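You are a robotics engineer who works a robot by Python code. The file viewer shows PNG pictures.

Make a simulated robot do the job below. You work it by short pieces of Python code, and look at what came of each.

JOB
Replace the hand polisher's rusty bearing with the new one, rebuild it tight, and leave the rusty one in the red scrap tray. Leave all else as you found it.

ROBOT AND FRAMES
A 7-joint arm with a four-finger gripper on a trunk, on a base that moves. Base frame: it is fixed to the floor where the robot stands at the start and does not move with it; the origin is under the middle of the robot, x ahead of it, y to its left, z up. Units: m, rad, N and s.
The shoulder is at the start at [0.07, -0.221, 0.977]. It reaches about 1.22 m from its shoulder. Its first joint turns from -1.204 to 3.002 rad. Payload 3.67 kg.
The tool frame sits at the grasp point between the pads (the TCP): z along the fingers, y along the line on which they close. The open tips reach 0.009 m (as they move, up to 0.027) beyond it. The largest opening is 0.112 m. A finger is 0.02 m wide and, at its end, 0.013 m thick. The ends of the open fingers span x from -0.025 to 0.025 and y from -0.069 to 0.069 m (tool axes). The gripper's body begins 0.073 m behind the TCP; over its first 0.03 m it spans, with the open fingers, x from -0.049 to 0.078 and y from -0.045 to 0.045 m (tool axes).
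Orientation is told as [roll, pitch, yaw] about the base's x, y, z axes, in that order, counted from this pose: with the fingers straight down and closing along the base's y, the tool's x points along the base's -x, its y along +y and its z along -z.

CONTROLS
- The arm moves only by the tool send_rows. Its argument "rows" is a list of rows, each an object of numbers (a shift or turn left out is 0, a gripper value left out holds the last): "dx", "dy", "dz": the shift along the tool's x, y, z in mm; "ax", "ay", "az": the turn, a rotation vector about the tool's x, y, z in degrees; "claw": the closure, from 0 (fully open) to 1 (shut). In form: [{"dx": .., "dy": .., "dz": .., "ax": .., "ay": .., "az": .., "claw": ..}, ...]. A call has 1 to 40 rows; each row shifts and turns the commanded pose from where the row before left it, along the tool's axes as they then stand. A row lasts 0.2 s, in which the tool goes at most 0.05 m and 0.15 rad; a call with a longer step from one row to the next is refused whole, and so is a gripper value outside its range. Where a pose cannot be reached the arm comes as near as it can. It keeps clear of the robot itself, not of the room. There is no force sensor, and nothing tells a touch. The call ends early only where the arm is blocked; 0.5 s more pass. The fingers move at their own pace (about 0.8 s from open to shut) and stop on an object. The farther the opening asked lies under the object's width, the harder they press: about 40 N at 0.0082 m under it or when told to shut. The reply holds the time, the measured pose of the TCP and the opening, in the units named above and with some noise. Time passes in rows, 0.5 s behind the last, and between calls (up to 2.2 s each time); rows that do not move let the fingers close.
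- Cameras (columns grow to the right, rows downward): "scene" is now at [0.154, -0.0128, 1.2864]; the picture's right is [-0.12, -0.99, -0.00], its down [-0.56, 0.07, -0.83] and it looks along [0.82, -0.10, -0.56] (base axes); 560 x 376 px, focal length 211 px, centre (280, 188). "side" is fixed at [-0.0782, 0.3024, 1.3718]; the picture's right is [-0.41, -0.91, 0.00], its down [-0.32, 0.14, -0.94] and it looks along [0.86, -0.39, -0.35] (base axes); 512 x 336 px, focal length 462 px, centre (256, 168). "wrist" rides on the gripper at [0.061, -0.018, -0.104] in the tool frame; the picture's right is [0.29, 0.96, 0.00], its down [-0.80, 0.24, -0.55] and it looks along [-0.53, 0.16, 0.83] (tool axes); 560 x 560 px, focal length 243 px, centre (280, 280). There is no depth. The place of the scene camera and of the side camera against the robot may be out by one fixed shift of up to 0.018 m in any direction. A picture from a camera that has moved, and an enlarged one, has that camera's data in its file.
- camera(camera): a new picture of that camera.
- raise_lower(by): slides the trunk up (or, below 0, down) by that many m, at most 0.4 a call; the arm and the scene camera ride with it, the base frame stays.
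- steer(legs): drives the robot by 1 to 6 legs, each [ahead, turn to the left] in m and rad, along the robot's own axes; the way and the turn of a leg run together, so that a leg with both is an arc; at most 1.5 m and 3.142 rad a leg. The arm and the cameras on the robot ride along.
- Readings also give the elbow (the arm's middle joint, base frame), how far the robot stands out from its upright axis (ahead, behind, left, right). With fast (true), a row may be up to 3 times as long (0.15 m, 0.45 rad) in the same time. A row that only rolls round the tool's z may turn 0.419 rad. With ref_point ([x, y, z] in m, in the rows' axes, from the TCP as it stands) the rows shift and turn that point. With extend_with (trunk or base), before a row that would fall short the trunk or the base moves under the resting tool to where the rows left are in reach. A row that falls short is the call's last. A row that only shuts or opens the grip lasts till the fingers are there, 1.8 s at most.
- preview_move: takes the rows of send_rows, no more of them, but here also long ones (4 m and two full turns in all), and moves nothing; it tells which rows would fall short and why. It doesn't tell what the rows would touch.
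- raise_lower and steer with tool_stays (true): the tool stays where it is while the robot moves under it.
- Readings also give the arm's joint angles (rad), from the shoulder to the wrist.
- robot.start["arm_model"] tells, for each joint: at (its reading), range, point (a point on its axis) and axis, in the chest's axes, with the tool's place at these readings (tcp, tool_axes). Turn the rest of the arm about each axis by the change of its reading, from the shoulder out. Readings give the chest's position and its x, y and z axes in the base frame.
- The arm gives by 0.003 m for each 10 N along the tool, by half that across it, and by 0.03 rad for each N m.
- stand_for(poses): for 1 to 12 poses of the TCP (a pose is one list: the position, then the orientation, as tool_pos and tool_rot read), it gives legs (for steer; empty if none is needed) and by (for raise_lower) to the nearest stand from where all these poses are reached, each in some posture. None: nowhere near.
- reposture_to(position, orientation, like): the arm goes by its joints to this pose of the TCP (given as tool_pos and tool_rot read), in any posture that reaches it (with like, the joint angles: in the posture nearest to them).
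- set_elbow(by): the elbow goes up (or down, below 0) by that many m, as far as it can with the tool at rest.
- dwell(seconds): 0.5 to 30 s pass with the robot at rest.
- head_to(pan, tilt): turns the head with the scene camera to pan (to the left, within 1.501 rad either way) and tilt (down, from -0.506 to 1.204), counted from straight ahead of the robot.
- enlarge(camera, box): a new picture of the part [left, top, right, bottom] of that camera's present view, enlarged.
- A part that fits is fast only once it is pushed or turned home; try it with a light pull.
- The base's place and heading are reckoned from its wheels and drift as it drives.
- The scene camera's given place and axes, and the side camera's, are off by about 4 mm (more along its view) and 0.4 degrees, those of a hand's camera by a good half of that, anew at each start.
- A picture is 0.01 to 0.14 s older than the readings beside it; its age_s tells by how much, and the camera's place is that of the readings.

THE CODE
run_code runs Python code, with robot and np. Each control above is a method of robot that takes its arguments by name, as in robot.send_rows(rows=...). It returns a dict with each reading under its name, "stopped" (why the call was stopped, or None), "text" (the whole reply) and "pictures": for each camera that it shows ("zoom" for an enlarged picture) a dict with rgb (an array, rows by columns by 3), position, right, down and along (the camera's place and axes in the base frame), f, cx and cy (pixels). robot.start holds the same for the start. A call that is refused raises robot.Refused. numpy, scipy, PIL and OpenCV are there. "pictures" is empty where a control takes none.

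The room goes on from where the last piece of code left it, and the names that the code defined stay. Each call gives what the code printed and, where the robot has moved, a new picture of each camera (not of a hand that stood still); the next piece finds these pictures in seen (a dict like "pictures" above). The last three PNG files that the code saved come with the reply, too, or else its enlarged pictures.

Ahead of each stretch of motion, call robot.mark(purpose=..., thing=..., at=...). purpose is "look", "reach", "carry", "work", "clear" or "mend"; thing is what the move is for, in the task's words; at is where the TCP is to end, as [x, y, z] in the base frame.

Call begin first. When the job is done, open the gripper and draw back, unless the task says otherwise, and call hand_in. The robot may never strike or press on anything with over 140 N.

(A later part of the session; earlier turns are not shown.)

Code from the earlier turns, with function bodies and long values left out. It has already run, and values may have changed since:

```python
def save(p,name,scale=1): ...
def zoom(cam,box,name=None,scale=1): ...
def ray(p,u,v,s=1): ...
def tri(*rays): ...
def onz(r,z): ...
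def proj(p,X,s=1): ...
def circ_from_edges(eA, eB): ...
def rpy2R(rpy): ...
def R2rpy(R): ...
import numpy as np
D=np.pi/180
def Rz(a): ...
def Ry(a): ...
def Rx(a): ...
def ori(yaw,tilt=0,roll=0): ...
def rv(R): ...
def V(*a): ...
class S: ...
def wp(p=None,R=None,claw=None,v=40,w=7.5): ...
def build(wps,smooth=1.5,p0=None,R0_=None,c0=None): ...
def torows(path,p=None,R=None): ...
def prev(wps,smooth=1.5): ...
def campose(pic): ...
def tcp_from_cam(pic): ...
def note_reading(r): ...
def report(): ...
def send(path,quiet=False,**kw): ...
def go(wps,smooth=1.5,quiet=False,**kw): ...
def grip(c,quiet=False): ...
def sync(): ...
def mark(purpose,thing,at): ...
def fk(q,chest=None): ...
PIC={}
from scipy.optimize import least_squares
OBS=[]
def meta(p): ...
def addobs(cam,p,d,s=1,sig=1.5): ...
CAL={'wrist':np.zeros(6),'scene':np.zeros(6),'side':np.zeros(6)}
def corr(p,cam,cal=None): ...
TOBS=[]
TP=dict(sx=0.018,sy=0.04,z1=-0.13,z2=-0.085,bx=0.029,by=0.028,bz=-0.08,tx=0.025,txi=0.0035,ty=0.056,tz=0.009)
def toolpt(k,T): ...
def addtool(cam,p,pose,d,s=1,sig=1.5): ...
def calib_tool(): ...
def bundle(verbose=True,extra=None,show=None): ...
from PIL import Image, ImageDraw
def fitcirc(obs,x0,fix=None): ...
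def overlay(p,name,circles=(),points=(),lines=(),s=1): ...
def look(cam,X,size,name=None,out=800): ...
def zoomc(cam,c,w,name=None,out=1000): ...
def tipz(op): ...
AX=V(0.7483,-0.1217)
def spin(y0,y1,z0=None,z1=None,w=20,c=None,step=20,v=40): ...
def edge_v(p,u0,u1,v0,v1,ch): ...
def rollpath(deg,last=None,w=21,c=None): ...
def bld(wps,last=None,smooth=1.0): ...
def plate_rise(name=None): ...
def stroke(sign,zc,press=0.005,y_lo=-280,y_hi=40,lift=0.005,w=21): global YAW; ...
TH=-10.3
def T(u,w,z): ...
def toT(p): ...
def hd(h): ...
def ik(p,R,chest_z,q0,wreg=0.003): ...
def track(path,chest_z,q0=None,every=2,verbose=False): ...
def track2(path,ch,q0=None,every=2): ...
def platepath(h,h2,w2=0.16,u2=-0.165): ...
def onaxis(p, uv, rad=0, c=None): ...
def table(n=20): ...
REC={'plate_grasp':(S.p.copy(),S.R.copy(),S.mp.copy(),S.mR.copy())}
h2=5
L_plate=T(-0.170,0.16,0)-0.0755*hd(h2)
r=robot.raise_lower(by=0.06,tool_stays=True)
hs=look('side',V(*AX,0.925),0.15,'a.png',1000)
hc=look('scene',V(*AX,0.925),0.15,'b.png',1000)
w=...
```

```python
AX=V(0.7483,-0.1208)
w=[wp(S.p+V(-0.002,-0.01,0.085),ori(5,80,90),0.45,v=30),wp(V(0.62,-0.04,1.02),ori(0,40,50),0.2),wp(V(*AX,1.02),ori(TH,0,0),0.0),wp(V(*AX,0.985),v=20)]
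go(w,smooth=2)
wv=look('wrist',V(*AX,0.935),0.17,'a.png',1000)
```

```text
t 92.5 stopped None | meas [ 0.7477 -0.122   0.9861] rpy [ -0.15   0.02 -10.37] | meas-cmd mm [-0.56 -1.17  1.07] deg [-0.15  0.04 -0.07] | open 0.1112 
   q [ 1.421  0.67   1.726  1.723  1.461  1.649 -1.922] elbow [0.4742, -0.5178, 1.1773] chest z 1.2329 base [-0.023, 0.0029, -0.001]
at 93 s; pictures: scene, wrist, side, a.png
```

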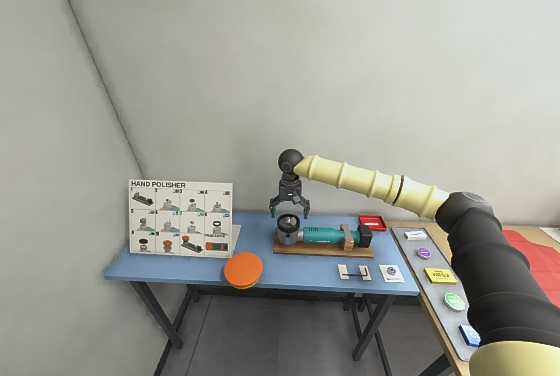

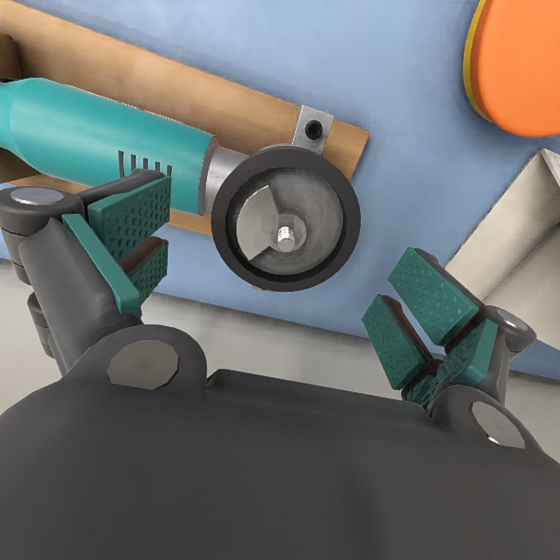

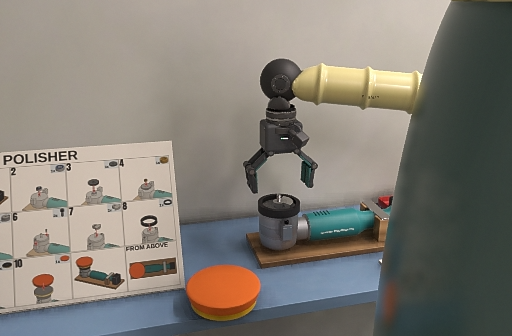

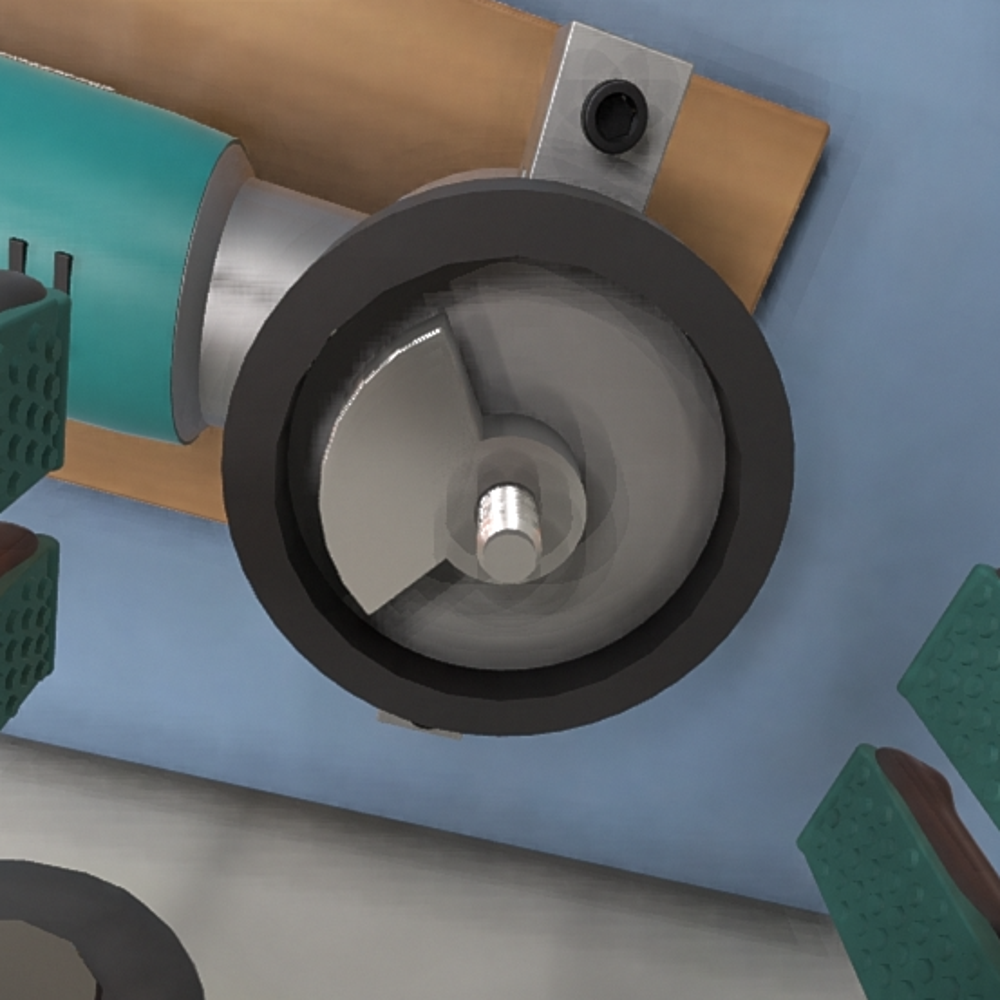

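```python
lib5=r'''
def pkey(pos): return tuple(np.round(pos,4))
OFF={}
def bundle(verbose=True,extra=None,show=None,sp=0.0007):
    names=sorted({o[0] for o in OBS if sum(1 for x in OBS if x[0]==o[0])>1})
    obs=[o for o in OBS if o[0] in names]
    X0=[tri(*[ray(corr(o[2],o[1]),o[3],o[4]) for o in obs if o[0]==n])[0] for n in names]
    cams=['wrist','scene','side']; tk=list(TP); n0=18+len(tk)
    vk=sorted({pkey(o[2]['position']) for o in obs if o[1]=='wrist'}|{pkey(o[6][0]) for o in TOBS}); n1=n0+3*len(names)
    x0=np.concatenate([CAL[c] for c in cams]+[[TP[k] for k in tk]]+X0+[OFF.get(k,np.zeros(3)) for k in vk])
    keys={};tkeys={}
    for o in obs: keys.setdefault((id(o[2]),o[1]),[]).append(o)
    for o in TOBS: tkeys.setdefault((id(o[2]),o[1]),[]).append(o)
    lab=[(o[0],o[1]) for os in keys.values() for o in os]+[(o[0],o[1]) for os in tkeys.values() for o in os]
    def f(x):
        cal={c:x[6*i:6*i+6] for i,c in enumerate(cams)}
        T_={k:x[18+i] for i,k in enumerate(tk)}
        X={n:x[n0+3*i:n0+3+3*i] for i,n in enumerate(names)}
        off={k:x[n1+3*i:n1+3+3*i] for i,k in enumerate(vk)}
        res=[]
        for (k,c),os in keys.items():
            q=corr(os[0][2],c,cal)
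            if c=='wrist': q['position']=q['position']+off[pkey(os[0][2]['position'])]
            for o in os:
                d=np.linalg.norm(X[o[0]]-q['position'])
                sg=np.hypot(o[5],(0.0001+0.0005*d if c=='wrist' else 0.00015)*q['f']/d)
                res+=list((proj(q,X[o[0]])-[o[3],o[4]])/sg)
        for (k,c),os in tkeys.items():
            q=corr(os[0][2],c,cal); cp,cR=os[0][6]; R=cR@S.cR.T; p=cp-R@S.cp
            if c!='wrist': p=p+off[pkey(cp)]
            for o in os:
                Y=p+R@toolpt(o[0],T_); d=np.linalg.norm(Y-q['position'])
                sg=np.hypot(o[5],(0.0001 if c=='wrist' else 0.0002)*q['f']/d)
                res+=list((proj(q,Y)-[o[3],o[4]])/sg)
        res+=list(cal['wrist'][:3]/[0.002,0.002,0.005])+list(cal['wrist'][3:]/0.004)
        res+=list((cal['scene'][:3]-cal['side'][:3])/0.006)+list((cal['scene'][:3]+cal['side'][:3])/2/0.010)+list(cal['scene'][3:]/0.006)+list(cal['side'][3:]/0.006)
        res+=[(T_['tx']-0.0245)/0.0007,(T_['ty']-0.056)/0.0007,(T_['tz']-0.009)/0.0007]
        res+=list(x[n1:]/sp)
        if extra: res+=list(extra(X,cal))
        return np.array(res)
    s=least_squares(f,x0,x_scale=0.001,loss='soft_l1',f_scale=2)
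    cov=np.linalg.pinv(s.jac.T@s.jac); sd=np.sqrt(np.diag(cov))
    for i,c in enumerate(cams):
        CAL[c]=s.x[6*i:6*i+6]
        if verbose: print(c,np.round(CAL[c][:3]*1000,1),np.round(CAL[c][3:]/D,2),'+-',np.round(sd[6*i:6*i+3]*1000,1))
    for i,k in enumerate(tk): TP[k]=s.x[18+i]
    for i,k in enumerate(vk): OFF[k]=s.x[n1+3*i:n1+3+3*i]
    X={n:s.x[n0+3*i:n0+3+3*i] for i,n in enumerate(names)}
    if verbose:
        print('view offsets',[list(np.round(OFF[k]*1000,1).tolist()) for k in vk])
        for i,n in enumerate(names):
            if show is None or any(t in n for t in show): print('%-12s'%n,X[n],np.round(sd[n0+3*i:n0+3+3*i]*1000,1))
        r=f(s.x)
        for k,l in enumerate(lab):
            if np.abs(r[2*k:2*k+2]).max()>2.5: print('outlier',l,np.round(r[2*k:2*k+2],1))
        print('rms',np.sqrt(np.mean(r**2)))
    return X
def topview(p,cen,size,z=None,name=None,out=800,yaw=None,gain=1.0):
    "resample picture p onto the horizontal plane through cen; up in the result = table 'back' (u), left = +w"
    import cv2
    yaw=TH if yaw is None else yaw
    u=hd(yaw);w=hd(yaw+90); g=(np.arange(out)+0.5-out/2)*size/out
    P=np.array(cen)[None,None,:]-g[:,None,None]*u-g[None,:,None]*w
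    d=P-p['position'];zz=d@p['along']
    mx=(p['cx']+p['f']*(d@p['right'])/zz-0.5).astype(np.float32);my=(p['cy']+p['f']*(d@p['down'])/zz-0.5).astype(np.float32)
    im=cv2.remap(np.asarray(p['rgb']).astype(np.uint8),mx,my,cv2.INTER_CUBIC)
    if gain!=1: im=(255*np.clip(im/255.*gain,0,1)**0.7).astype(np.uint8)
    if name: Image.fromarray(im).save(name)
    return im
'''
open('lib5.py','w').write(lib5); exec(lib5)
calib_tool()
addobs('wrist',wv['raw'],{'spindle':(510,557),'cwF':(441,325),'cwB':(368,614),'screwF':(615,118),'earF fl':(692,65),'earF fr':(574,21),'board fl':(829,127)},1,2)
X=bundle(show=['spindle','screw','ear','blkL fl','board fl'])
z=look('wrist',X['screwF'],0.03,None,800)
topview(z,X['screwF'],0.016,name='a.png',gain=2.5);
```

```text
n 22 cp [ 0.0611 -0.0175 -0.1044] sd [0.001  0.001  0.0009]
wrist [-2.6 -0.4  7.8] [0.08 0.   0.18] +- [0.2 0.5 0.7]
scene [ -2.3   5.1 -11.2] [-0.29  0.11 -0.02] +- [1.1 0.9 0.9]
side [-3.1  7.5 -9.8] [0.11 0.02 0.19] +- [1.8 1.3 1.3]
view offsets [[-0.5, -0.1, -0.0], [1.3, 0.6, 0.1], [0.2, -0.3, 0.1], [-0.7, -0.2, -0.2]]
bearing top  [ 0.5523 -0.481   0.8347] [3.5 4.1 3.5]
blkL fl      [ 0.5473 -0.2828  0.8268] [1.  0.9 1.2]
board fl     [ 0.6908 -0.0504  0.833 ] [0.6 0.5 1. ]
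earF fl      [ 0.6846 -0.0994  0.9144] [0.6 0.5 0.9]
earF fr      [ 0.6812 -0.1182  0.9143] [0.6 0.5 0.9]
screwF       [ 0.6925 -0.1104  0.9203] [0.6 0.5 1. ]
spindle      [ 0.7483 -0.1204  0.9583] [0.8 0.5 1.1]
rms 0.40408859709806777
at 93 s; pictures: a.png
```

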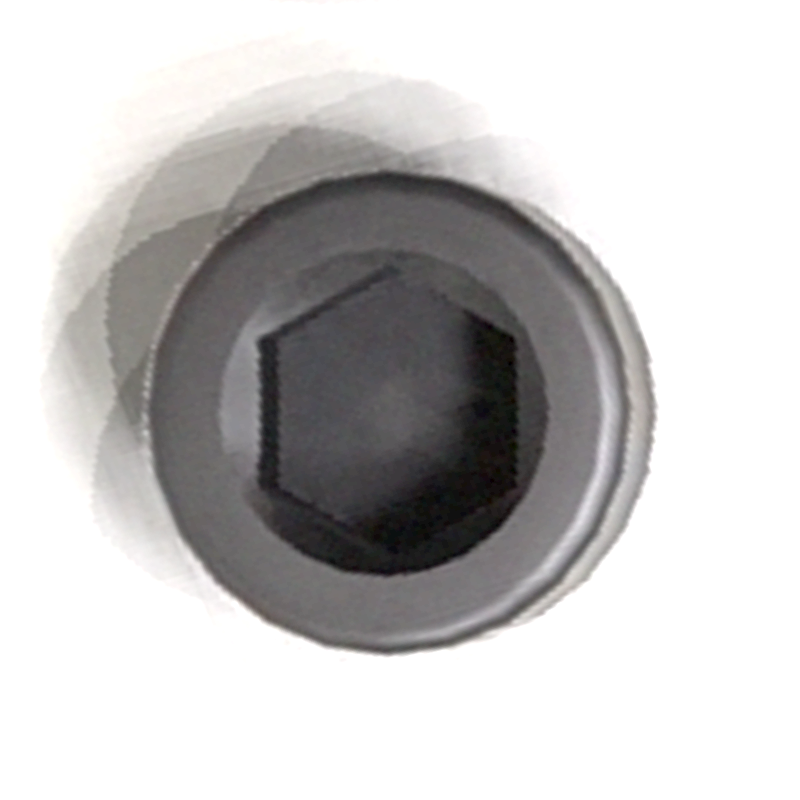

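```python
AX=X['spindle'][:2].copy()
S.p=S.p+0.5*(S.mp-S.p)
go([wp(V(*AX,0.9415),ori(TH),0.03,v=14)],smooth=1.5)
grip(1.0)
REC['ring_grasp']=(S.p.copy(),S.R.copy(),S.mp.copy(),S.mR.copy())
PIC['ring_on']=look('wrist',V(*AX,0.935),0.17,None,1000)
mark('work','pull the black ring off',V(*AX,0.957))
go([wp(S.p+V(0,0,0.014),v=4)],smooth=1)
sv=look('side',V(*AX,0.94),0.18,'a.png',800)
```

```text
t 94.0 stopped None | meas [ 0.7484 -0.1195  0.9434] rpy [  0.01  -0.15 -10.46] | meas-cmd mm [0.18 0.92 1.94] deg [-0.02 -0.15 -0.16] | open 0.1112 
   q [ 1.367  0.665  1.707  1.714  1.41   1.602 -1.923] elbow [0.473, -0.513, 1.1563] chest z 1.2365 base [-0.023, 0.0029, -0.001]
t 95.0 stopped None | meas [ 0.7488 -0.12    0.9438] rpy [  0.    -0.16 -10.45] | meas-cmd mm [0.49 0.41 2.35] deg [-0.03 -0.16 -0.15] | open 0.0926 
   q [ 1.368  0.665  1.705  1.714  1.41   1.602 -1.925] elbow [0.473, -0.513, 1.1563] chest z 1.2365 base [-0.023, 0.0029, -0.001]
t 96.3 stopped None | meas [ 0.7482 -0.1207  0.9548] rpy [ -0.04  -0.17 -10.44] | meas-cmd mm [-0.1  -0.25 -0.65] deg [-0.07 -0.16 -0.14] | open 0.0926 
   q [ 1.377  0.667  1.721  1.719  1.421  1.621 -1.923] elbow [0.4715, -0.5168, 1.1595] chest z 1.2348 base [-0.023, 0.0029, -0.001]
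at 96 s; pictures: scene, wrist, side, a.png
```

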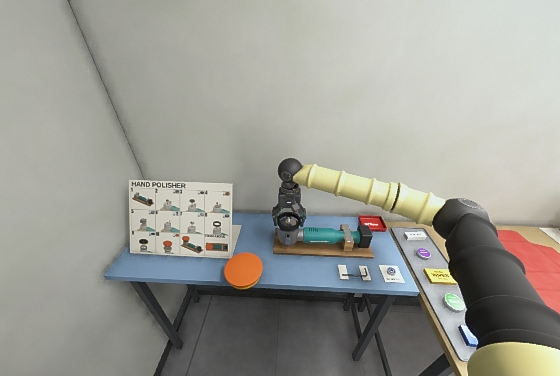

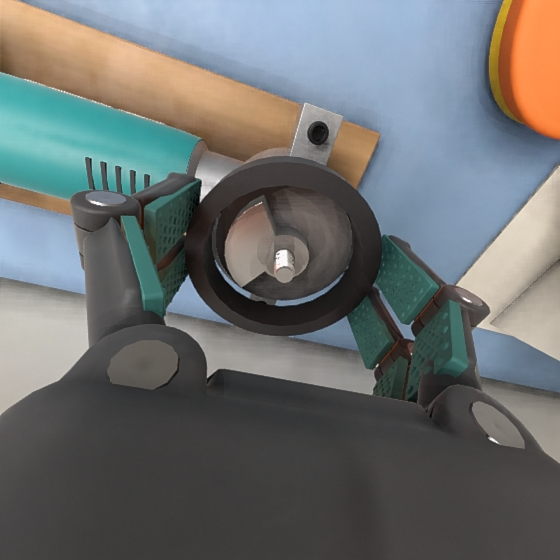

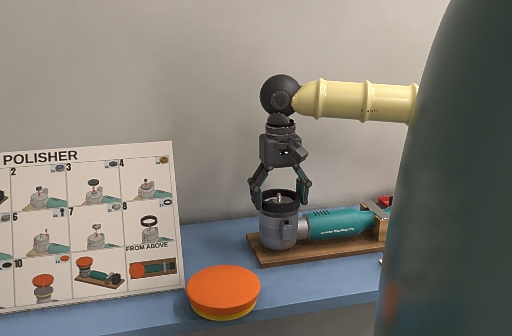

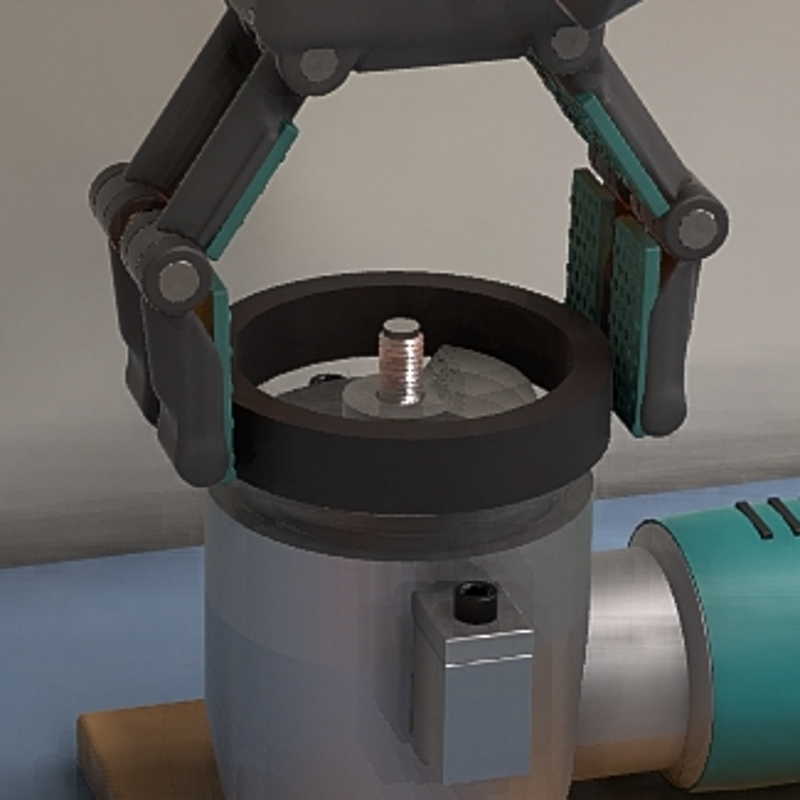

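```python
L_ring=T(-0.138,-0.01,0.8385)
mark('carry','black ring',L_ring)
go([wp(V(*AX,0.995),v=20),wp(V(*L_ring[:2],0.985),v=30),wp(L_ring+V(0,0,0.025),v=30),wp(L_ring+V(0,0,0.004),v=10),wp(L_ring,v=3)],smooth=1.5)
sv=look('side',L_ring,0.18,'a.png',800)
```

```text
t 99.6 stopped None | meas [ 0.6101 -0.108   0.8415] rpy [ -0.05  -0.12 -10.34] | meas-cmd mm [-0.65 -2.38  2.98] deg [-0.07 -0.1  -0.04] | open 0.0926 
   q [ 1.229  0.752  1.623  2.009  1.264  1.513 -1.702] elbow [0.4299, -0.5499, 1.1027] chest z 1.2344 base [-0.023, 0.0029, -0.001]
at 100 s; pictures: scene, wrist, side, a.png
```

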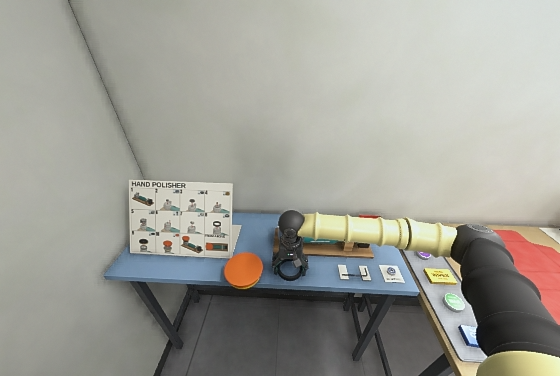

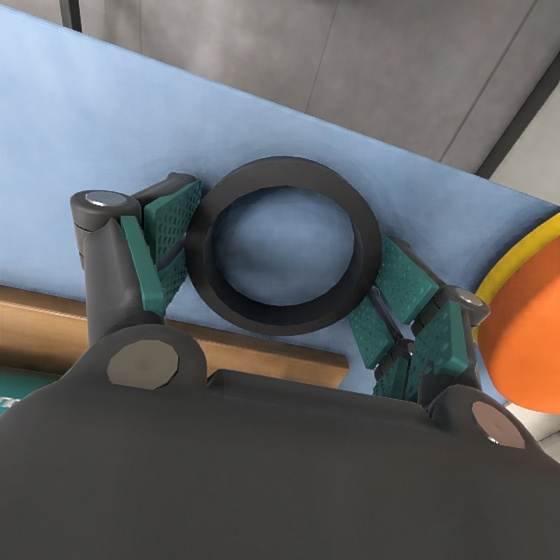

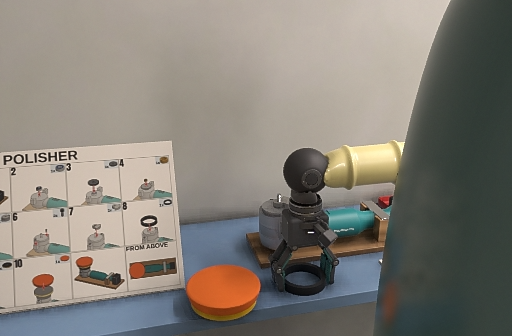

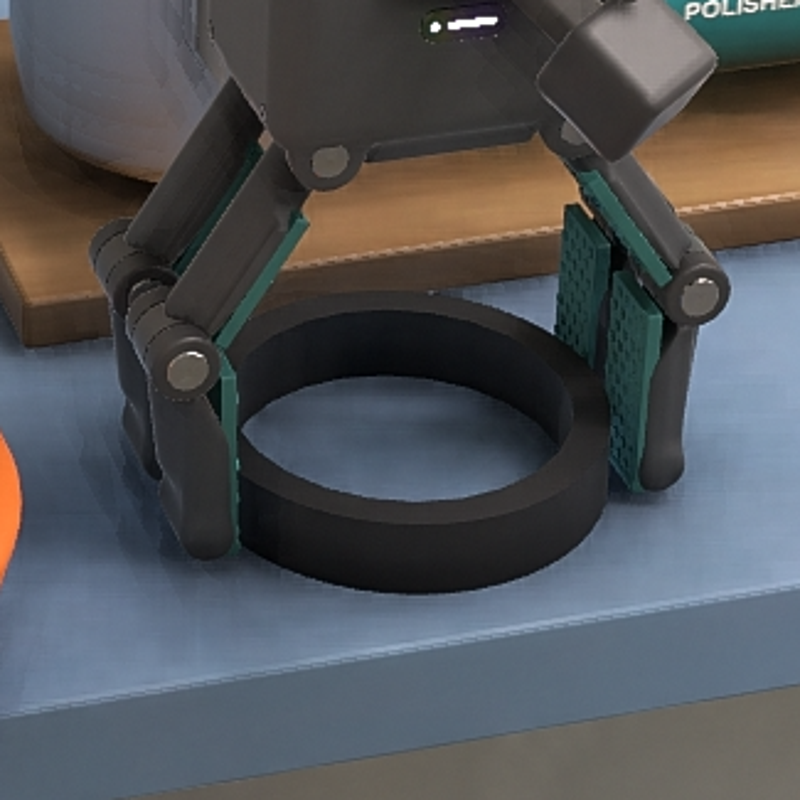

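```python
REC['ring_laid']=(S.p.copy(),S.R.copy(),S.mp.copy(),S.mR.copy())
mark('clear','black ring',S.p+V(0,0,0.04))
grip(0.03,quiet=True)
G_cw=T(0,-0.009,0.9587)
mark('reach','counterweight',G_cw)
go([wp(S.p+V(0,0,0.05),v=22),wp(T(-0.115,-0.01,0.995),claw=0.3,v=35),wp(T(0,-0.009,1.005),claw=0.48,v=35),wp(T(0,-0.009,0.985),v=12)],smooth=1.5)
wv=look('wrist',V(*AX,0.935),0.15,'a.png',1000)
sv=look('side',V(*AX,0.94),0.15,'b.png',800)
print(toT(onz(ray(wv,500,500),0.935)))
```

```text
t 103.0 stopped None | meas [ 0.7473 -0.1312  0.9866] rpy [  0.15  -0.04 -10.36] | meas-cmd mm [ 0.64 -1.92  1.57] deg [ 0.14 -0.07 -0.06] | open 0.0581 
   q [ 1.415  0.684  1.731  1.73   1.463  1.649 -1.929] elbow [0.4685, -0.5214, 1.1737] chest z 1.234 base [-0.023, 0.0029, -0.001]
[ 0.0001 -0.      0.935 ]
at 103 s; pictures: scene, wrist, side, a.png, b.png
```

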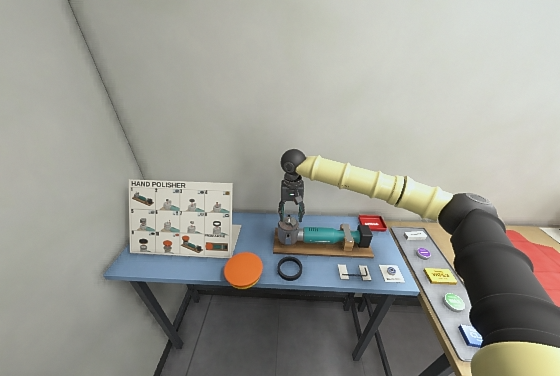

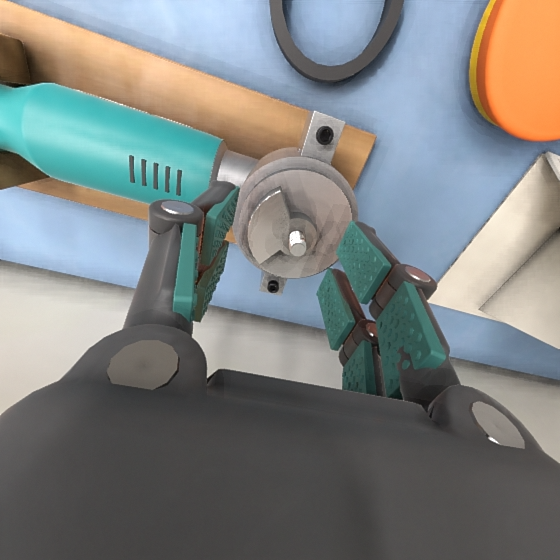

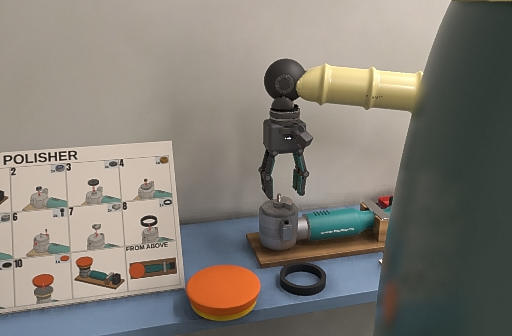

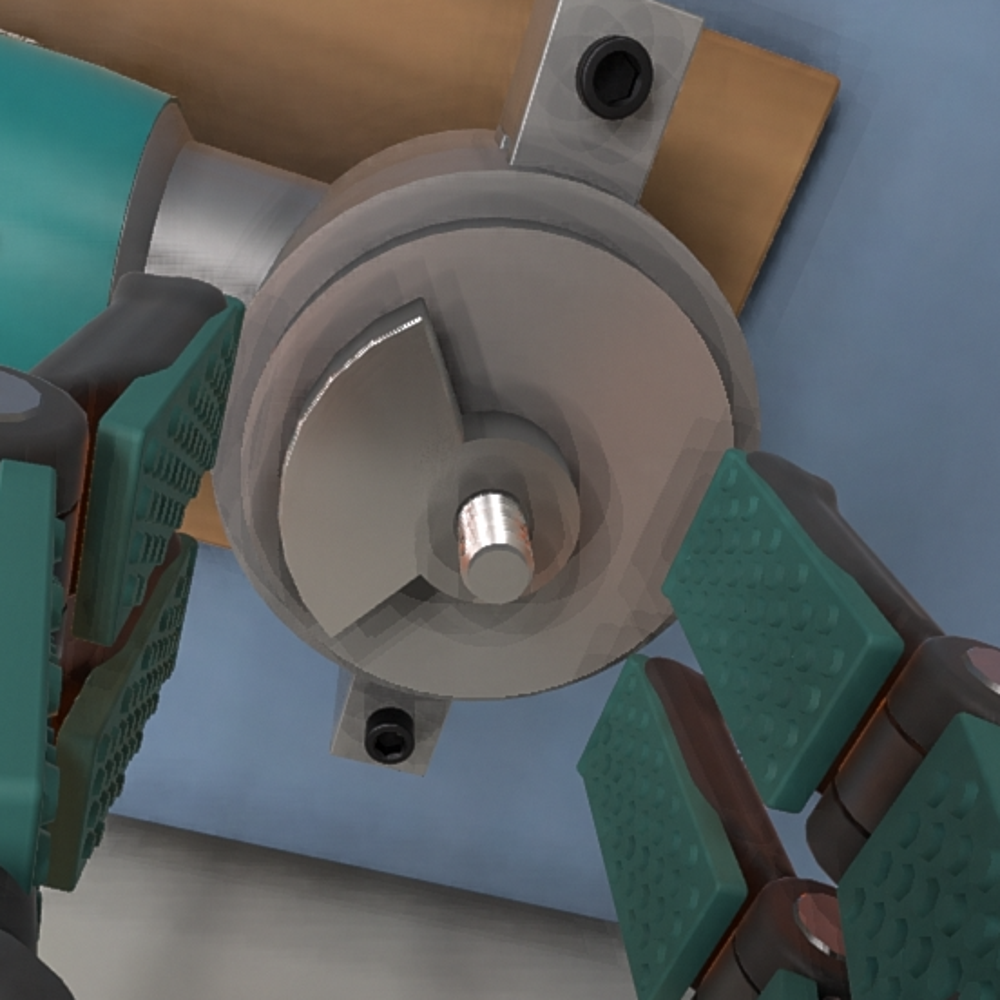

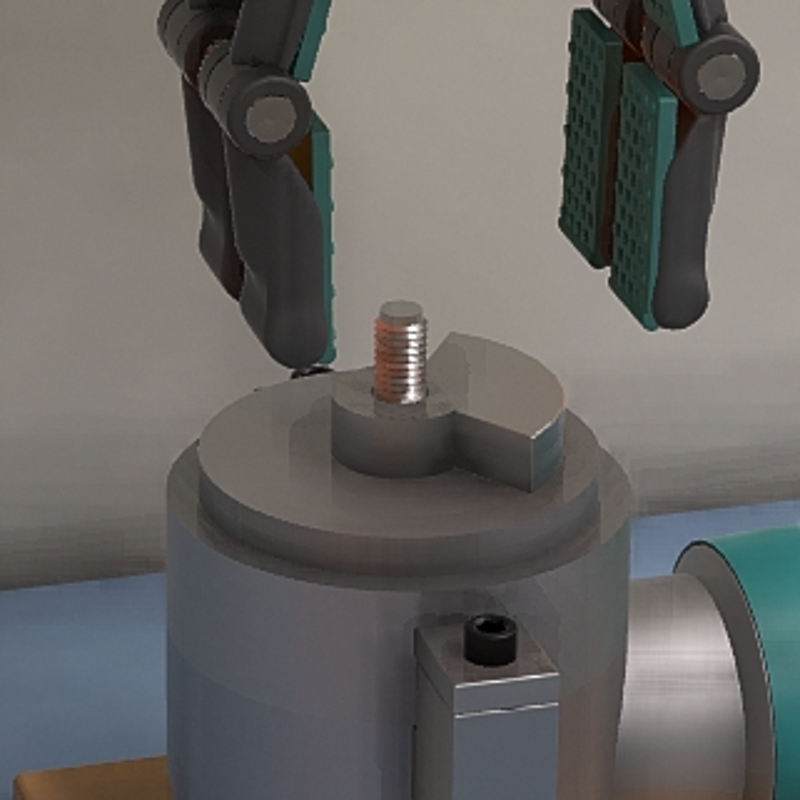

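```python
addobs('wrist',wv['raw'],{'spindle':(498,573),'cwF':(424,317),'cwB':(331,637),'screwF':(614,77),'earF fl':(703,19),'board fl':(839,76)},1,2)
for n,uv in (('spindle',(498,573)),('screwF',(614,77))): print(n,(onz(ray(wv,*uv),X[n][2])-X[n])*1000)
sB=onz(ray(wv,390,742),X['screwF'][2]); print('screwB',sB,toT(sB),'screwF',toT(X['screwF']))
print('cover top',onaxis(sv,(400,537),0.0378),'shoulder',onaxis(sv,(400,590),0.044),'cover/body seam',onaxis(sv,(340,735),0.044),'cw bottom',onaxis(sv,(395,476),0.013),'cw top',onaxis(sv,(395,419),0.013),'ear bottom',onaxis(sv,(455,713),0,X['earF fl'][:2]))
z=look('wrist',sB,0.03,None,800); topview(z,sB,0.016,name='a.png',gain=2.5)
S.p=S.p+0.5*(S.mp-S.p)*V(1,1,0)
go([wp(G_cw-V(0,0,0.0012),ori(TH),v=10)],smooth=1.5)
grip(1.0)
REC['cw_grasp']=(S.p.copy(),S.R.copy(),S.mp.copy(),S.mR.copy())
PIC['cw_on']=look('wrist',V(*AX,0.942),0.1,'b.png',800)
```

```text
spindle [ 0.8571 -1.7949  0.    ]
screwF [ 0.8148 -2.0717  0.    ]
screwB [ 0.8051 -0.132   0.9203] [ 0.058  -0.0012  0.9203] screwF [-0.0566 -0.0001  0.9203]
cover top (0.9296, 0.0004) shoulder (0.922, 0.0005) cover/body seam (0.8916, 0.0106) cw bottom (0.9301, 0.0008) cw top (0.9417, 0.0009) ear bottom (0.9089, 0.0)
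t 104.3 stopped None | meas [ 0.7474 -0.1296  0.9581] rpy [  0.1   -0.05 -10.45] | meas-cmd mm [ 0.75 -0.32  0.56] deg [ 0.09 -0.07 -0.15] | open 0.0581 
   q [ 1.375  0.681  1.726  1.724  1.426  1.623 -1.932] elbow [0.4681, -0.5207, 1.1605] chest z 1.2369 base [-0.023, 0.0029, -0.001]
t 105.1 stopped None | meas [ 0.7472 -0.1312  0.9583] rpy [ -0.09  -0.15 -10.45] | meas-cmd mm [ 0.55 -1.89  0.81] deg [-0.12 -0.13 -0.15] | open 0.0414 
   q [ 1.377  0.681  1.724  1.724  1.424  1.625 -1.93 ] elbow [0.4691, -0.5215, 1.16] chest z 1.2369 base [-0.023, 0.0029, -0.001]
at 105 s; pictures: scene, wrist, side, a.png, b.png
```

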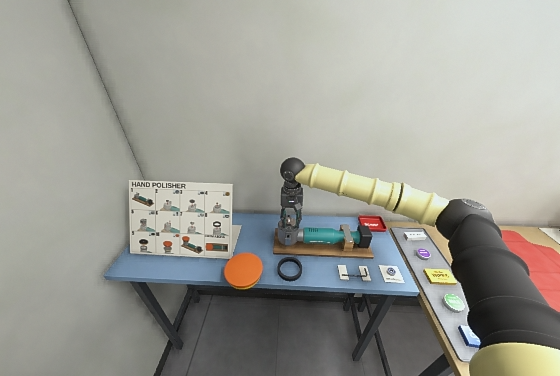

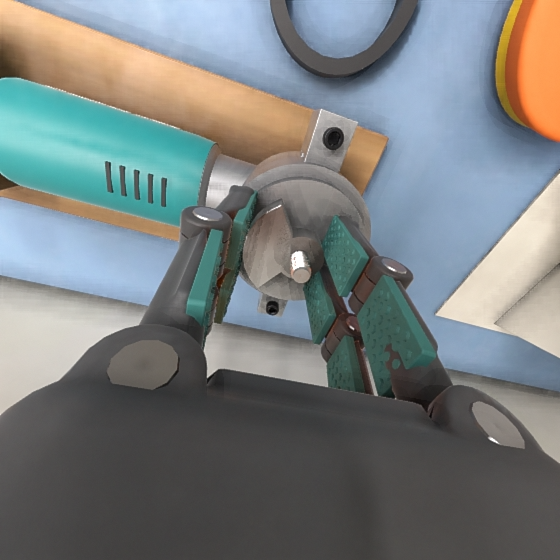

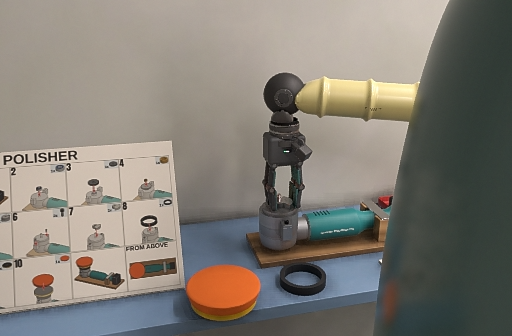

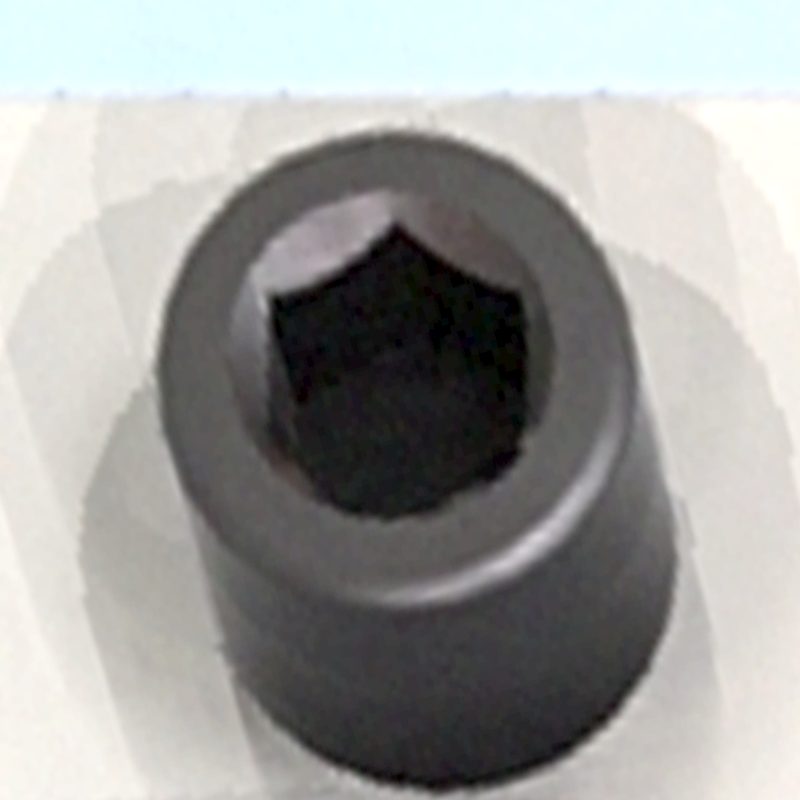

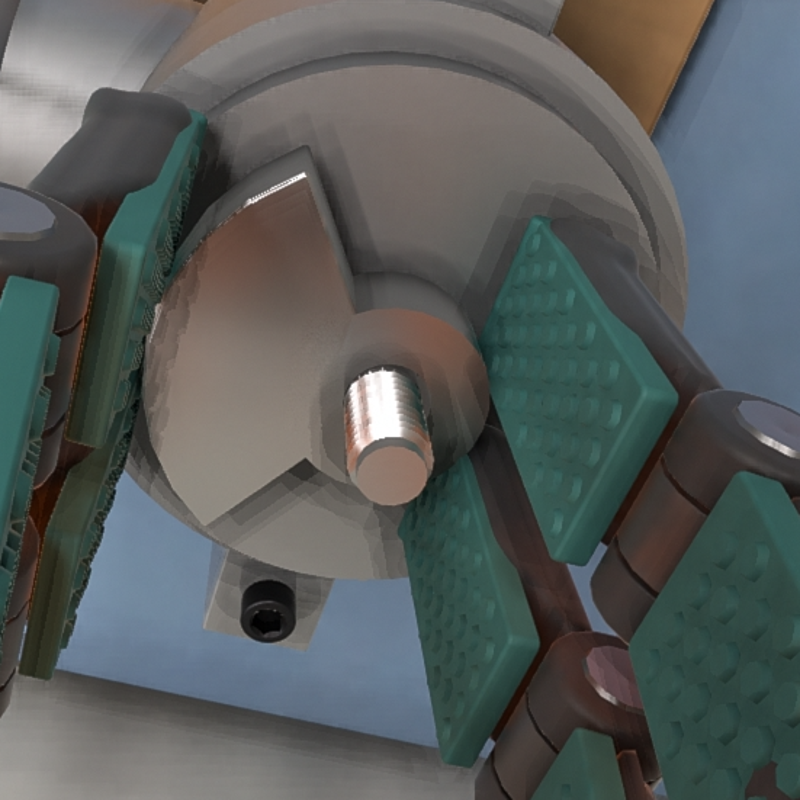

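```python
def viserr(p,d):
    "true TCP minus reported TCP (xy), from landmarks of known place seen in wrist picture p"
    e=[np.array(P_)-onz(ray(p,*uv),P_[2]) for P_,uv in d]
    e=np.array(e); m=e.mean(0)
    print('each',np.round(e[:,:2]*1000,2).tolist(),' true-cmd mm',np.round((S.mp+m-S.p)[:2]*1000,2))
    return S.mp+m
SCB=T(0.057,0,0.9203); SCF=T(-0.057,0,0.9203)
tp=viserr(PIC['cw_on'],[(X['spindle'],(389,473)),(SCB,(268,622))])
REC['cw_true']=tp
mark('work','lift the counterweight off',S.p+V(0,0,0.04))
go([wp(S.p+V(0,0,0.006),v=4),wp(S.p+V(0,0,0.04),v=9)],smooth=1)
wv=look('wrist',V(*AX,0.965),0.12,'a.png',800)
sv=look('side',V(*AX,0.96),0.12,'b.png',800)
```

```text
each [[-0.65, 2.37], [-0.72, 1.77]]  true-cmd mm [-0.13  0.18]
t 107.0 stopped None | meas [ 0.746  -0.1287  0.9974] rpy [  0.02   0.06 -10.49] | meas-cmd mm [-0.69  0.62 -0.09] deg [ 0.03  0.06 -0.19] | open 0.0414 
   q [ 1.41   0.679  1.752  1.731  1.461  1.669 -1.923] elbow [0.4705, -0.5214, 1.1783] chest z 1.2366 base [-0.023, 0.0029, -0.001]
at 107 s; pictures: scene, wrist, side, a.png, b.png
```

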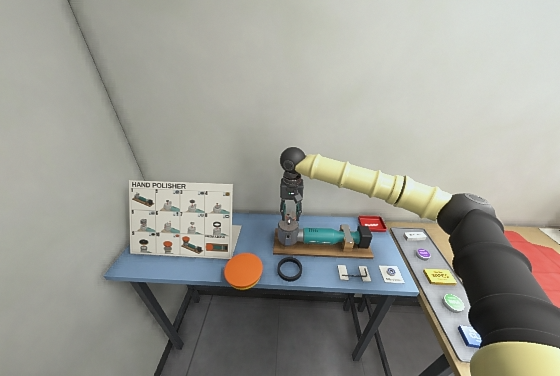

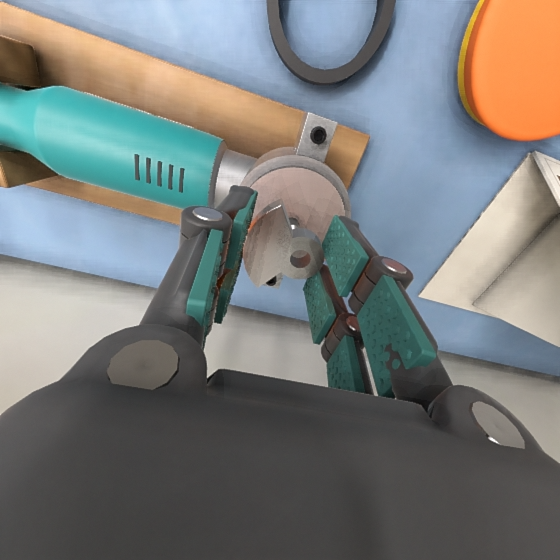

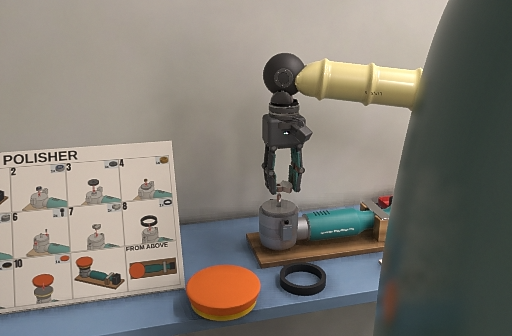

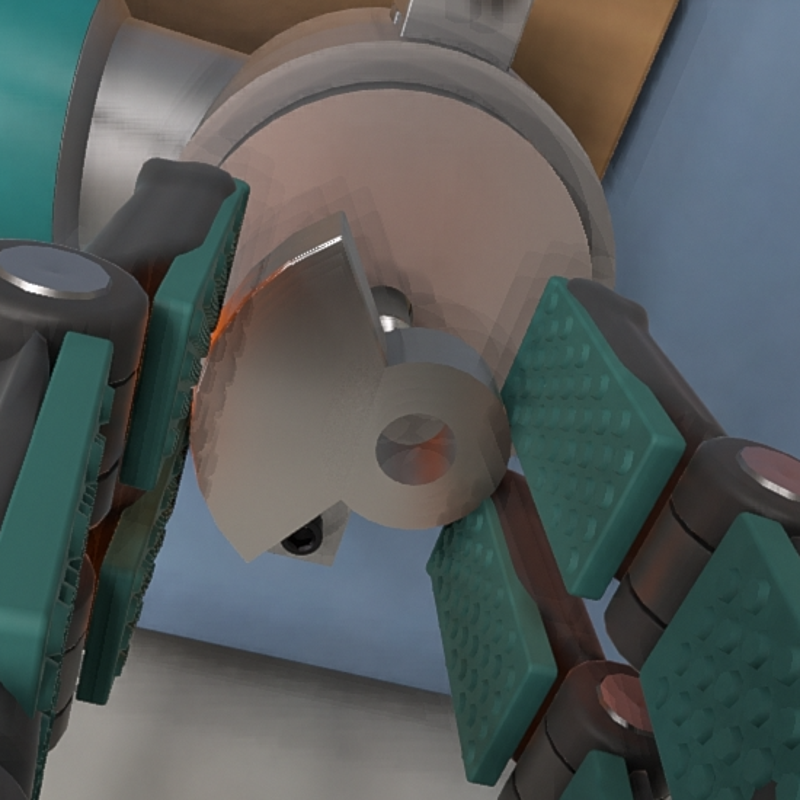

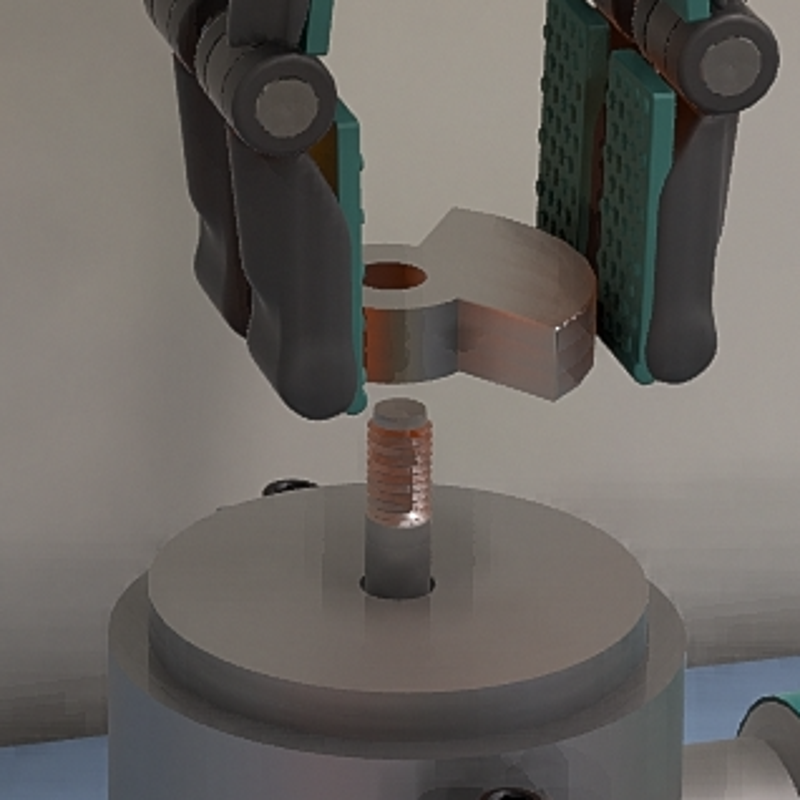

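```python
PIC['cw_lifted']=wv
L_cw=T(-0.135,-0.125,0.847)
mark('carry','counterweight',L_cw)
go([wp(T(-0.04,-0.04,1.003),v=30),wp(V(*L_cw[:2],0.975),v=35),wp(L_cw+V(0,0,0.025),v=30),wp(L_cw+V(0,0,0.004),v=10),wp(L_cw,v=3)],smooth=1.5)
wv=look('wrist',L_cw-V(0,0,0.02),0.12,'a.png',800)
kc=look('scene',T(-0.15,-0.22,0.83),0.25,'b.png',1000)
```

```text
t 110.0 stopped None | meas [ 0.5921 -0.2179  0.8494] rpy [ -0.05  -0.16 -10.55] | meas-cmd mm [-1.03  1.36  2.44] deg [-0.08 -0.15 -0.25] | open 0.0414 
   q [ 1.218  0.974  1.644  2.084  1.29   1.48  -1.843] elbow [0.3501, -0.6297, 1.123] chest z 1.2334 base [-0.023, 0.0029, -0.001]
at 110 s; pictures: scene, wrist, side, a.png, b.png
```

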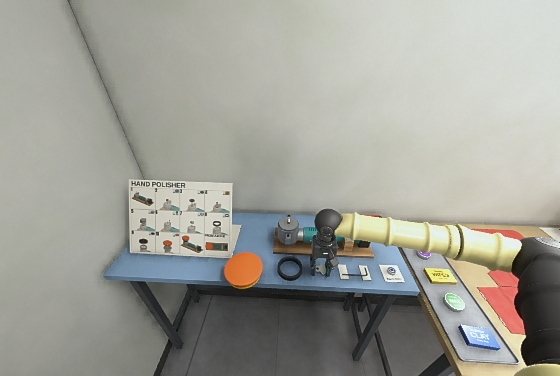

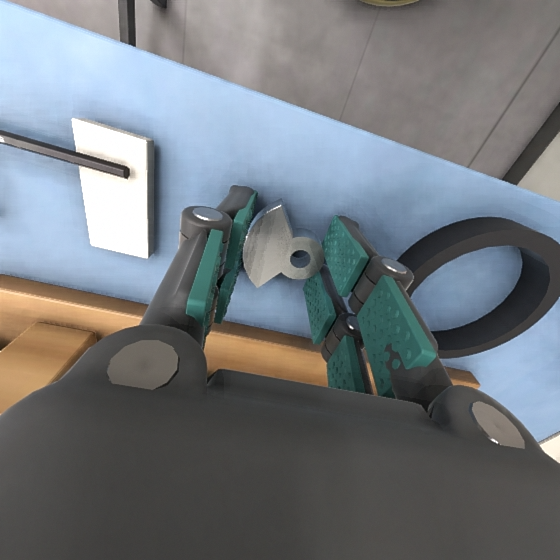

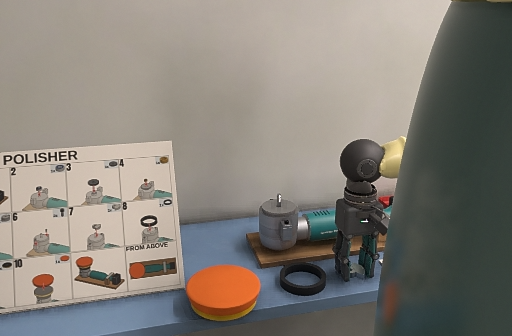

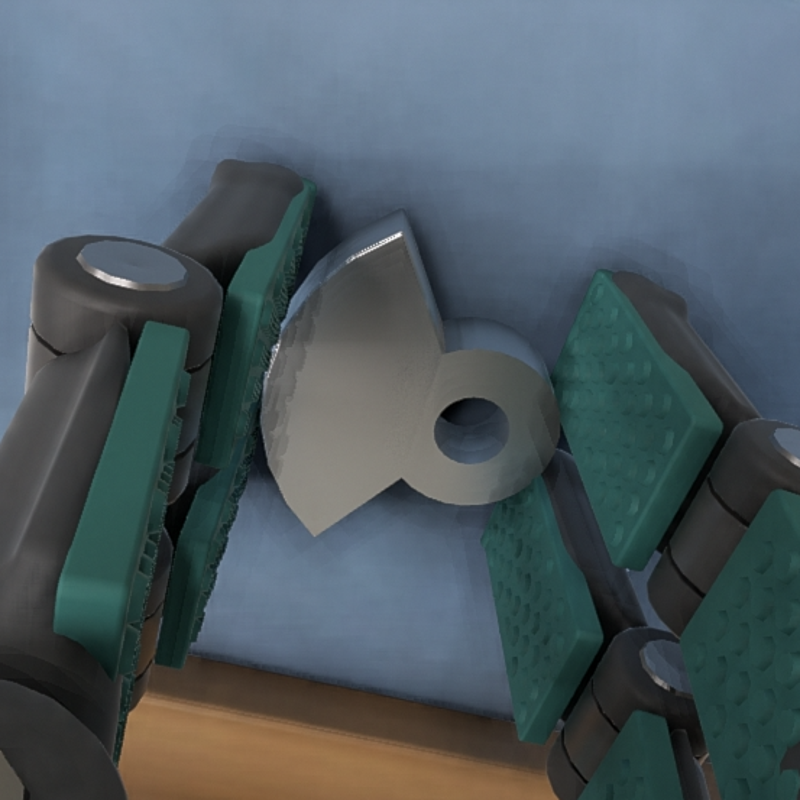

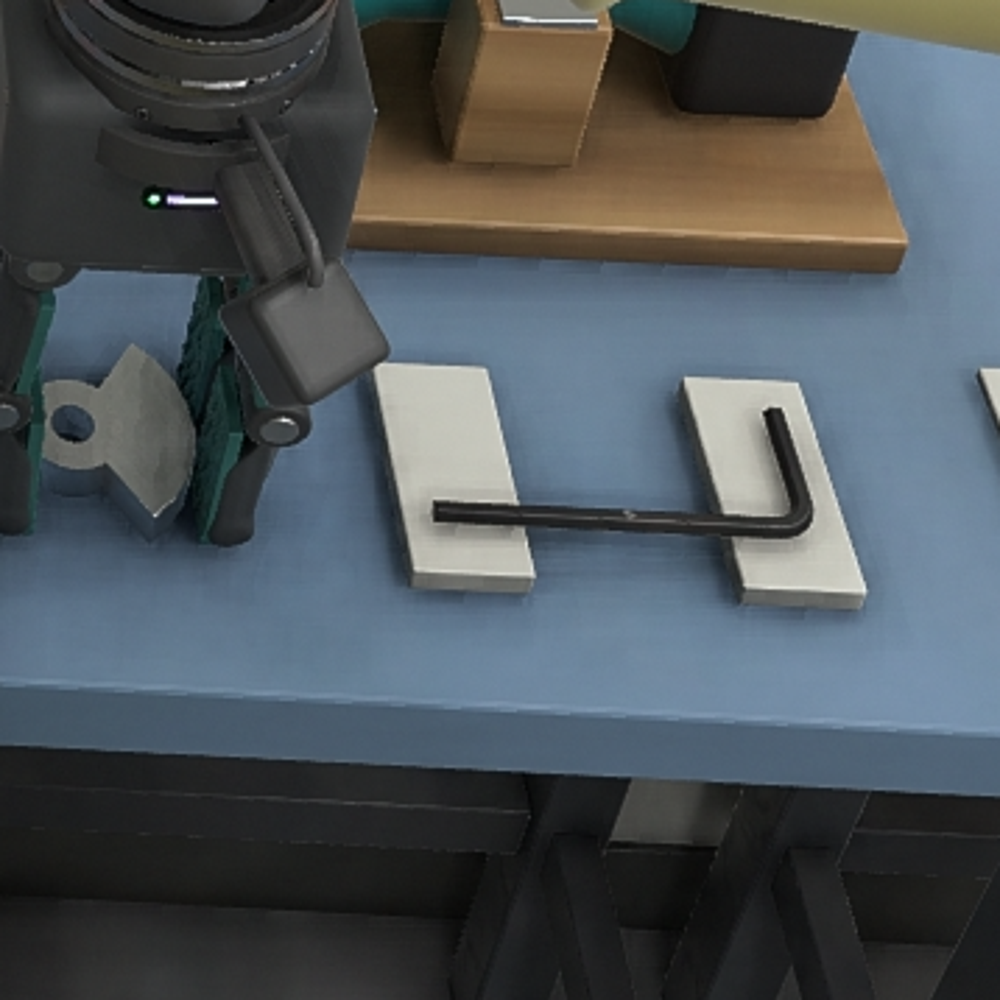

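```python
REC['cw_laid']=(S.p.copy(),S.R.copy(),S.mp.copy(),S.mR.copy()); PIC['cw_laid']=wv
addobs('scene',kc['raw'],{'blkL fl':(411,572),'blkL fr':(535,577),'blkL bl':(374,363),'blkL br':(487,367),'blkR fl':(742,588),'blkR fr':(866,593),'blkR bl':(683,377),'blkR br':(798,382),'key long tip':(435,511),'key short tip':(773,412)},1,2)
X=bundle(verbose=False)
for k in X:
    if k[:3] in('blk','key'): print(k,toT(X[k]))
mark('clear','counterweight',S.p+V(0,0,0.04))
grip(0.5,quiet=True)
TAU=8
Rkey=ori(TH+90,TAU,180)   # fingers lean towards the key's long tip; tool +x towards that tip
print(Rkey.T.round(2))
kz=Rkey[:,2]
Hkey=T(-0.157,-0.246,0.8287)-kz*0.07
mark('reach','hex key',T(-0.157,-0.249,0.849))
go([wp(S.p+V(0,0,0.035),v=20),wp(T(-0.145,-0.19,0.92),ori(-55),0.6),wp(Hkey,Rkey,0.72,v=25)],smooth=1.5)
wv=look('wrist',T(-0.15,-0.255,0.828),0.14,'a.png',1000)
```

```text
blkL bl [-0.109  -0.1964  0.8267]
blkL br [-0.1087 -0.2258  0.8269]
blkL fl [-0.1686 -0.1959  0.8269]
blkL fr [-0.1684 -0.2256  0.8269]
blkR bl [-0.1086 -0.2764  0.8266]
blkR br [-0.1086 -0.3056  0.827 ]
blkR fl [-0.1684 -0.2756  0.8268]
blkR fr [-0.1682 -0.3055  0.8269]
key long tip [-0.1538 -0.2035  0.8302]
key short tip [-0.1205 -0.2951  0.8301]
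[[ 0.18  0.97  0.14]
 [ 0.98 -0.18  0.  ]
 [ 0.02  0.14 -0.99]]
t 114.3 stopped None | meas [ 0.5465 -0.3422  0.8969] rpy [   0.05    8.13 -100.38] | meas-cmd mm [-1.59  1.82 -1.12] deg [ 0.12 -0.07 -0.08] | open 0.0315 
   q [ 1.154  1.306  1.777  2.176  1.44   1.347 -0.532] elbow [0.2088, -0.7154, 1.1755] chest z 1.2349 base [-0.023, 0.0029, -0.001]
at 114 s; pictures: scene, wrist, side, a.png
```

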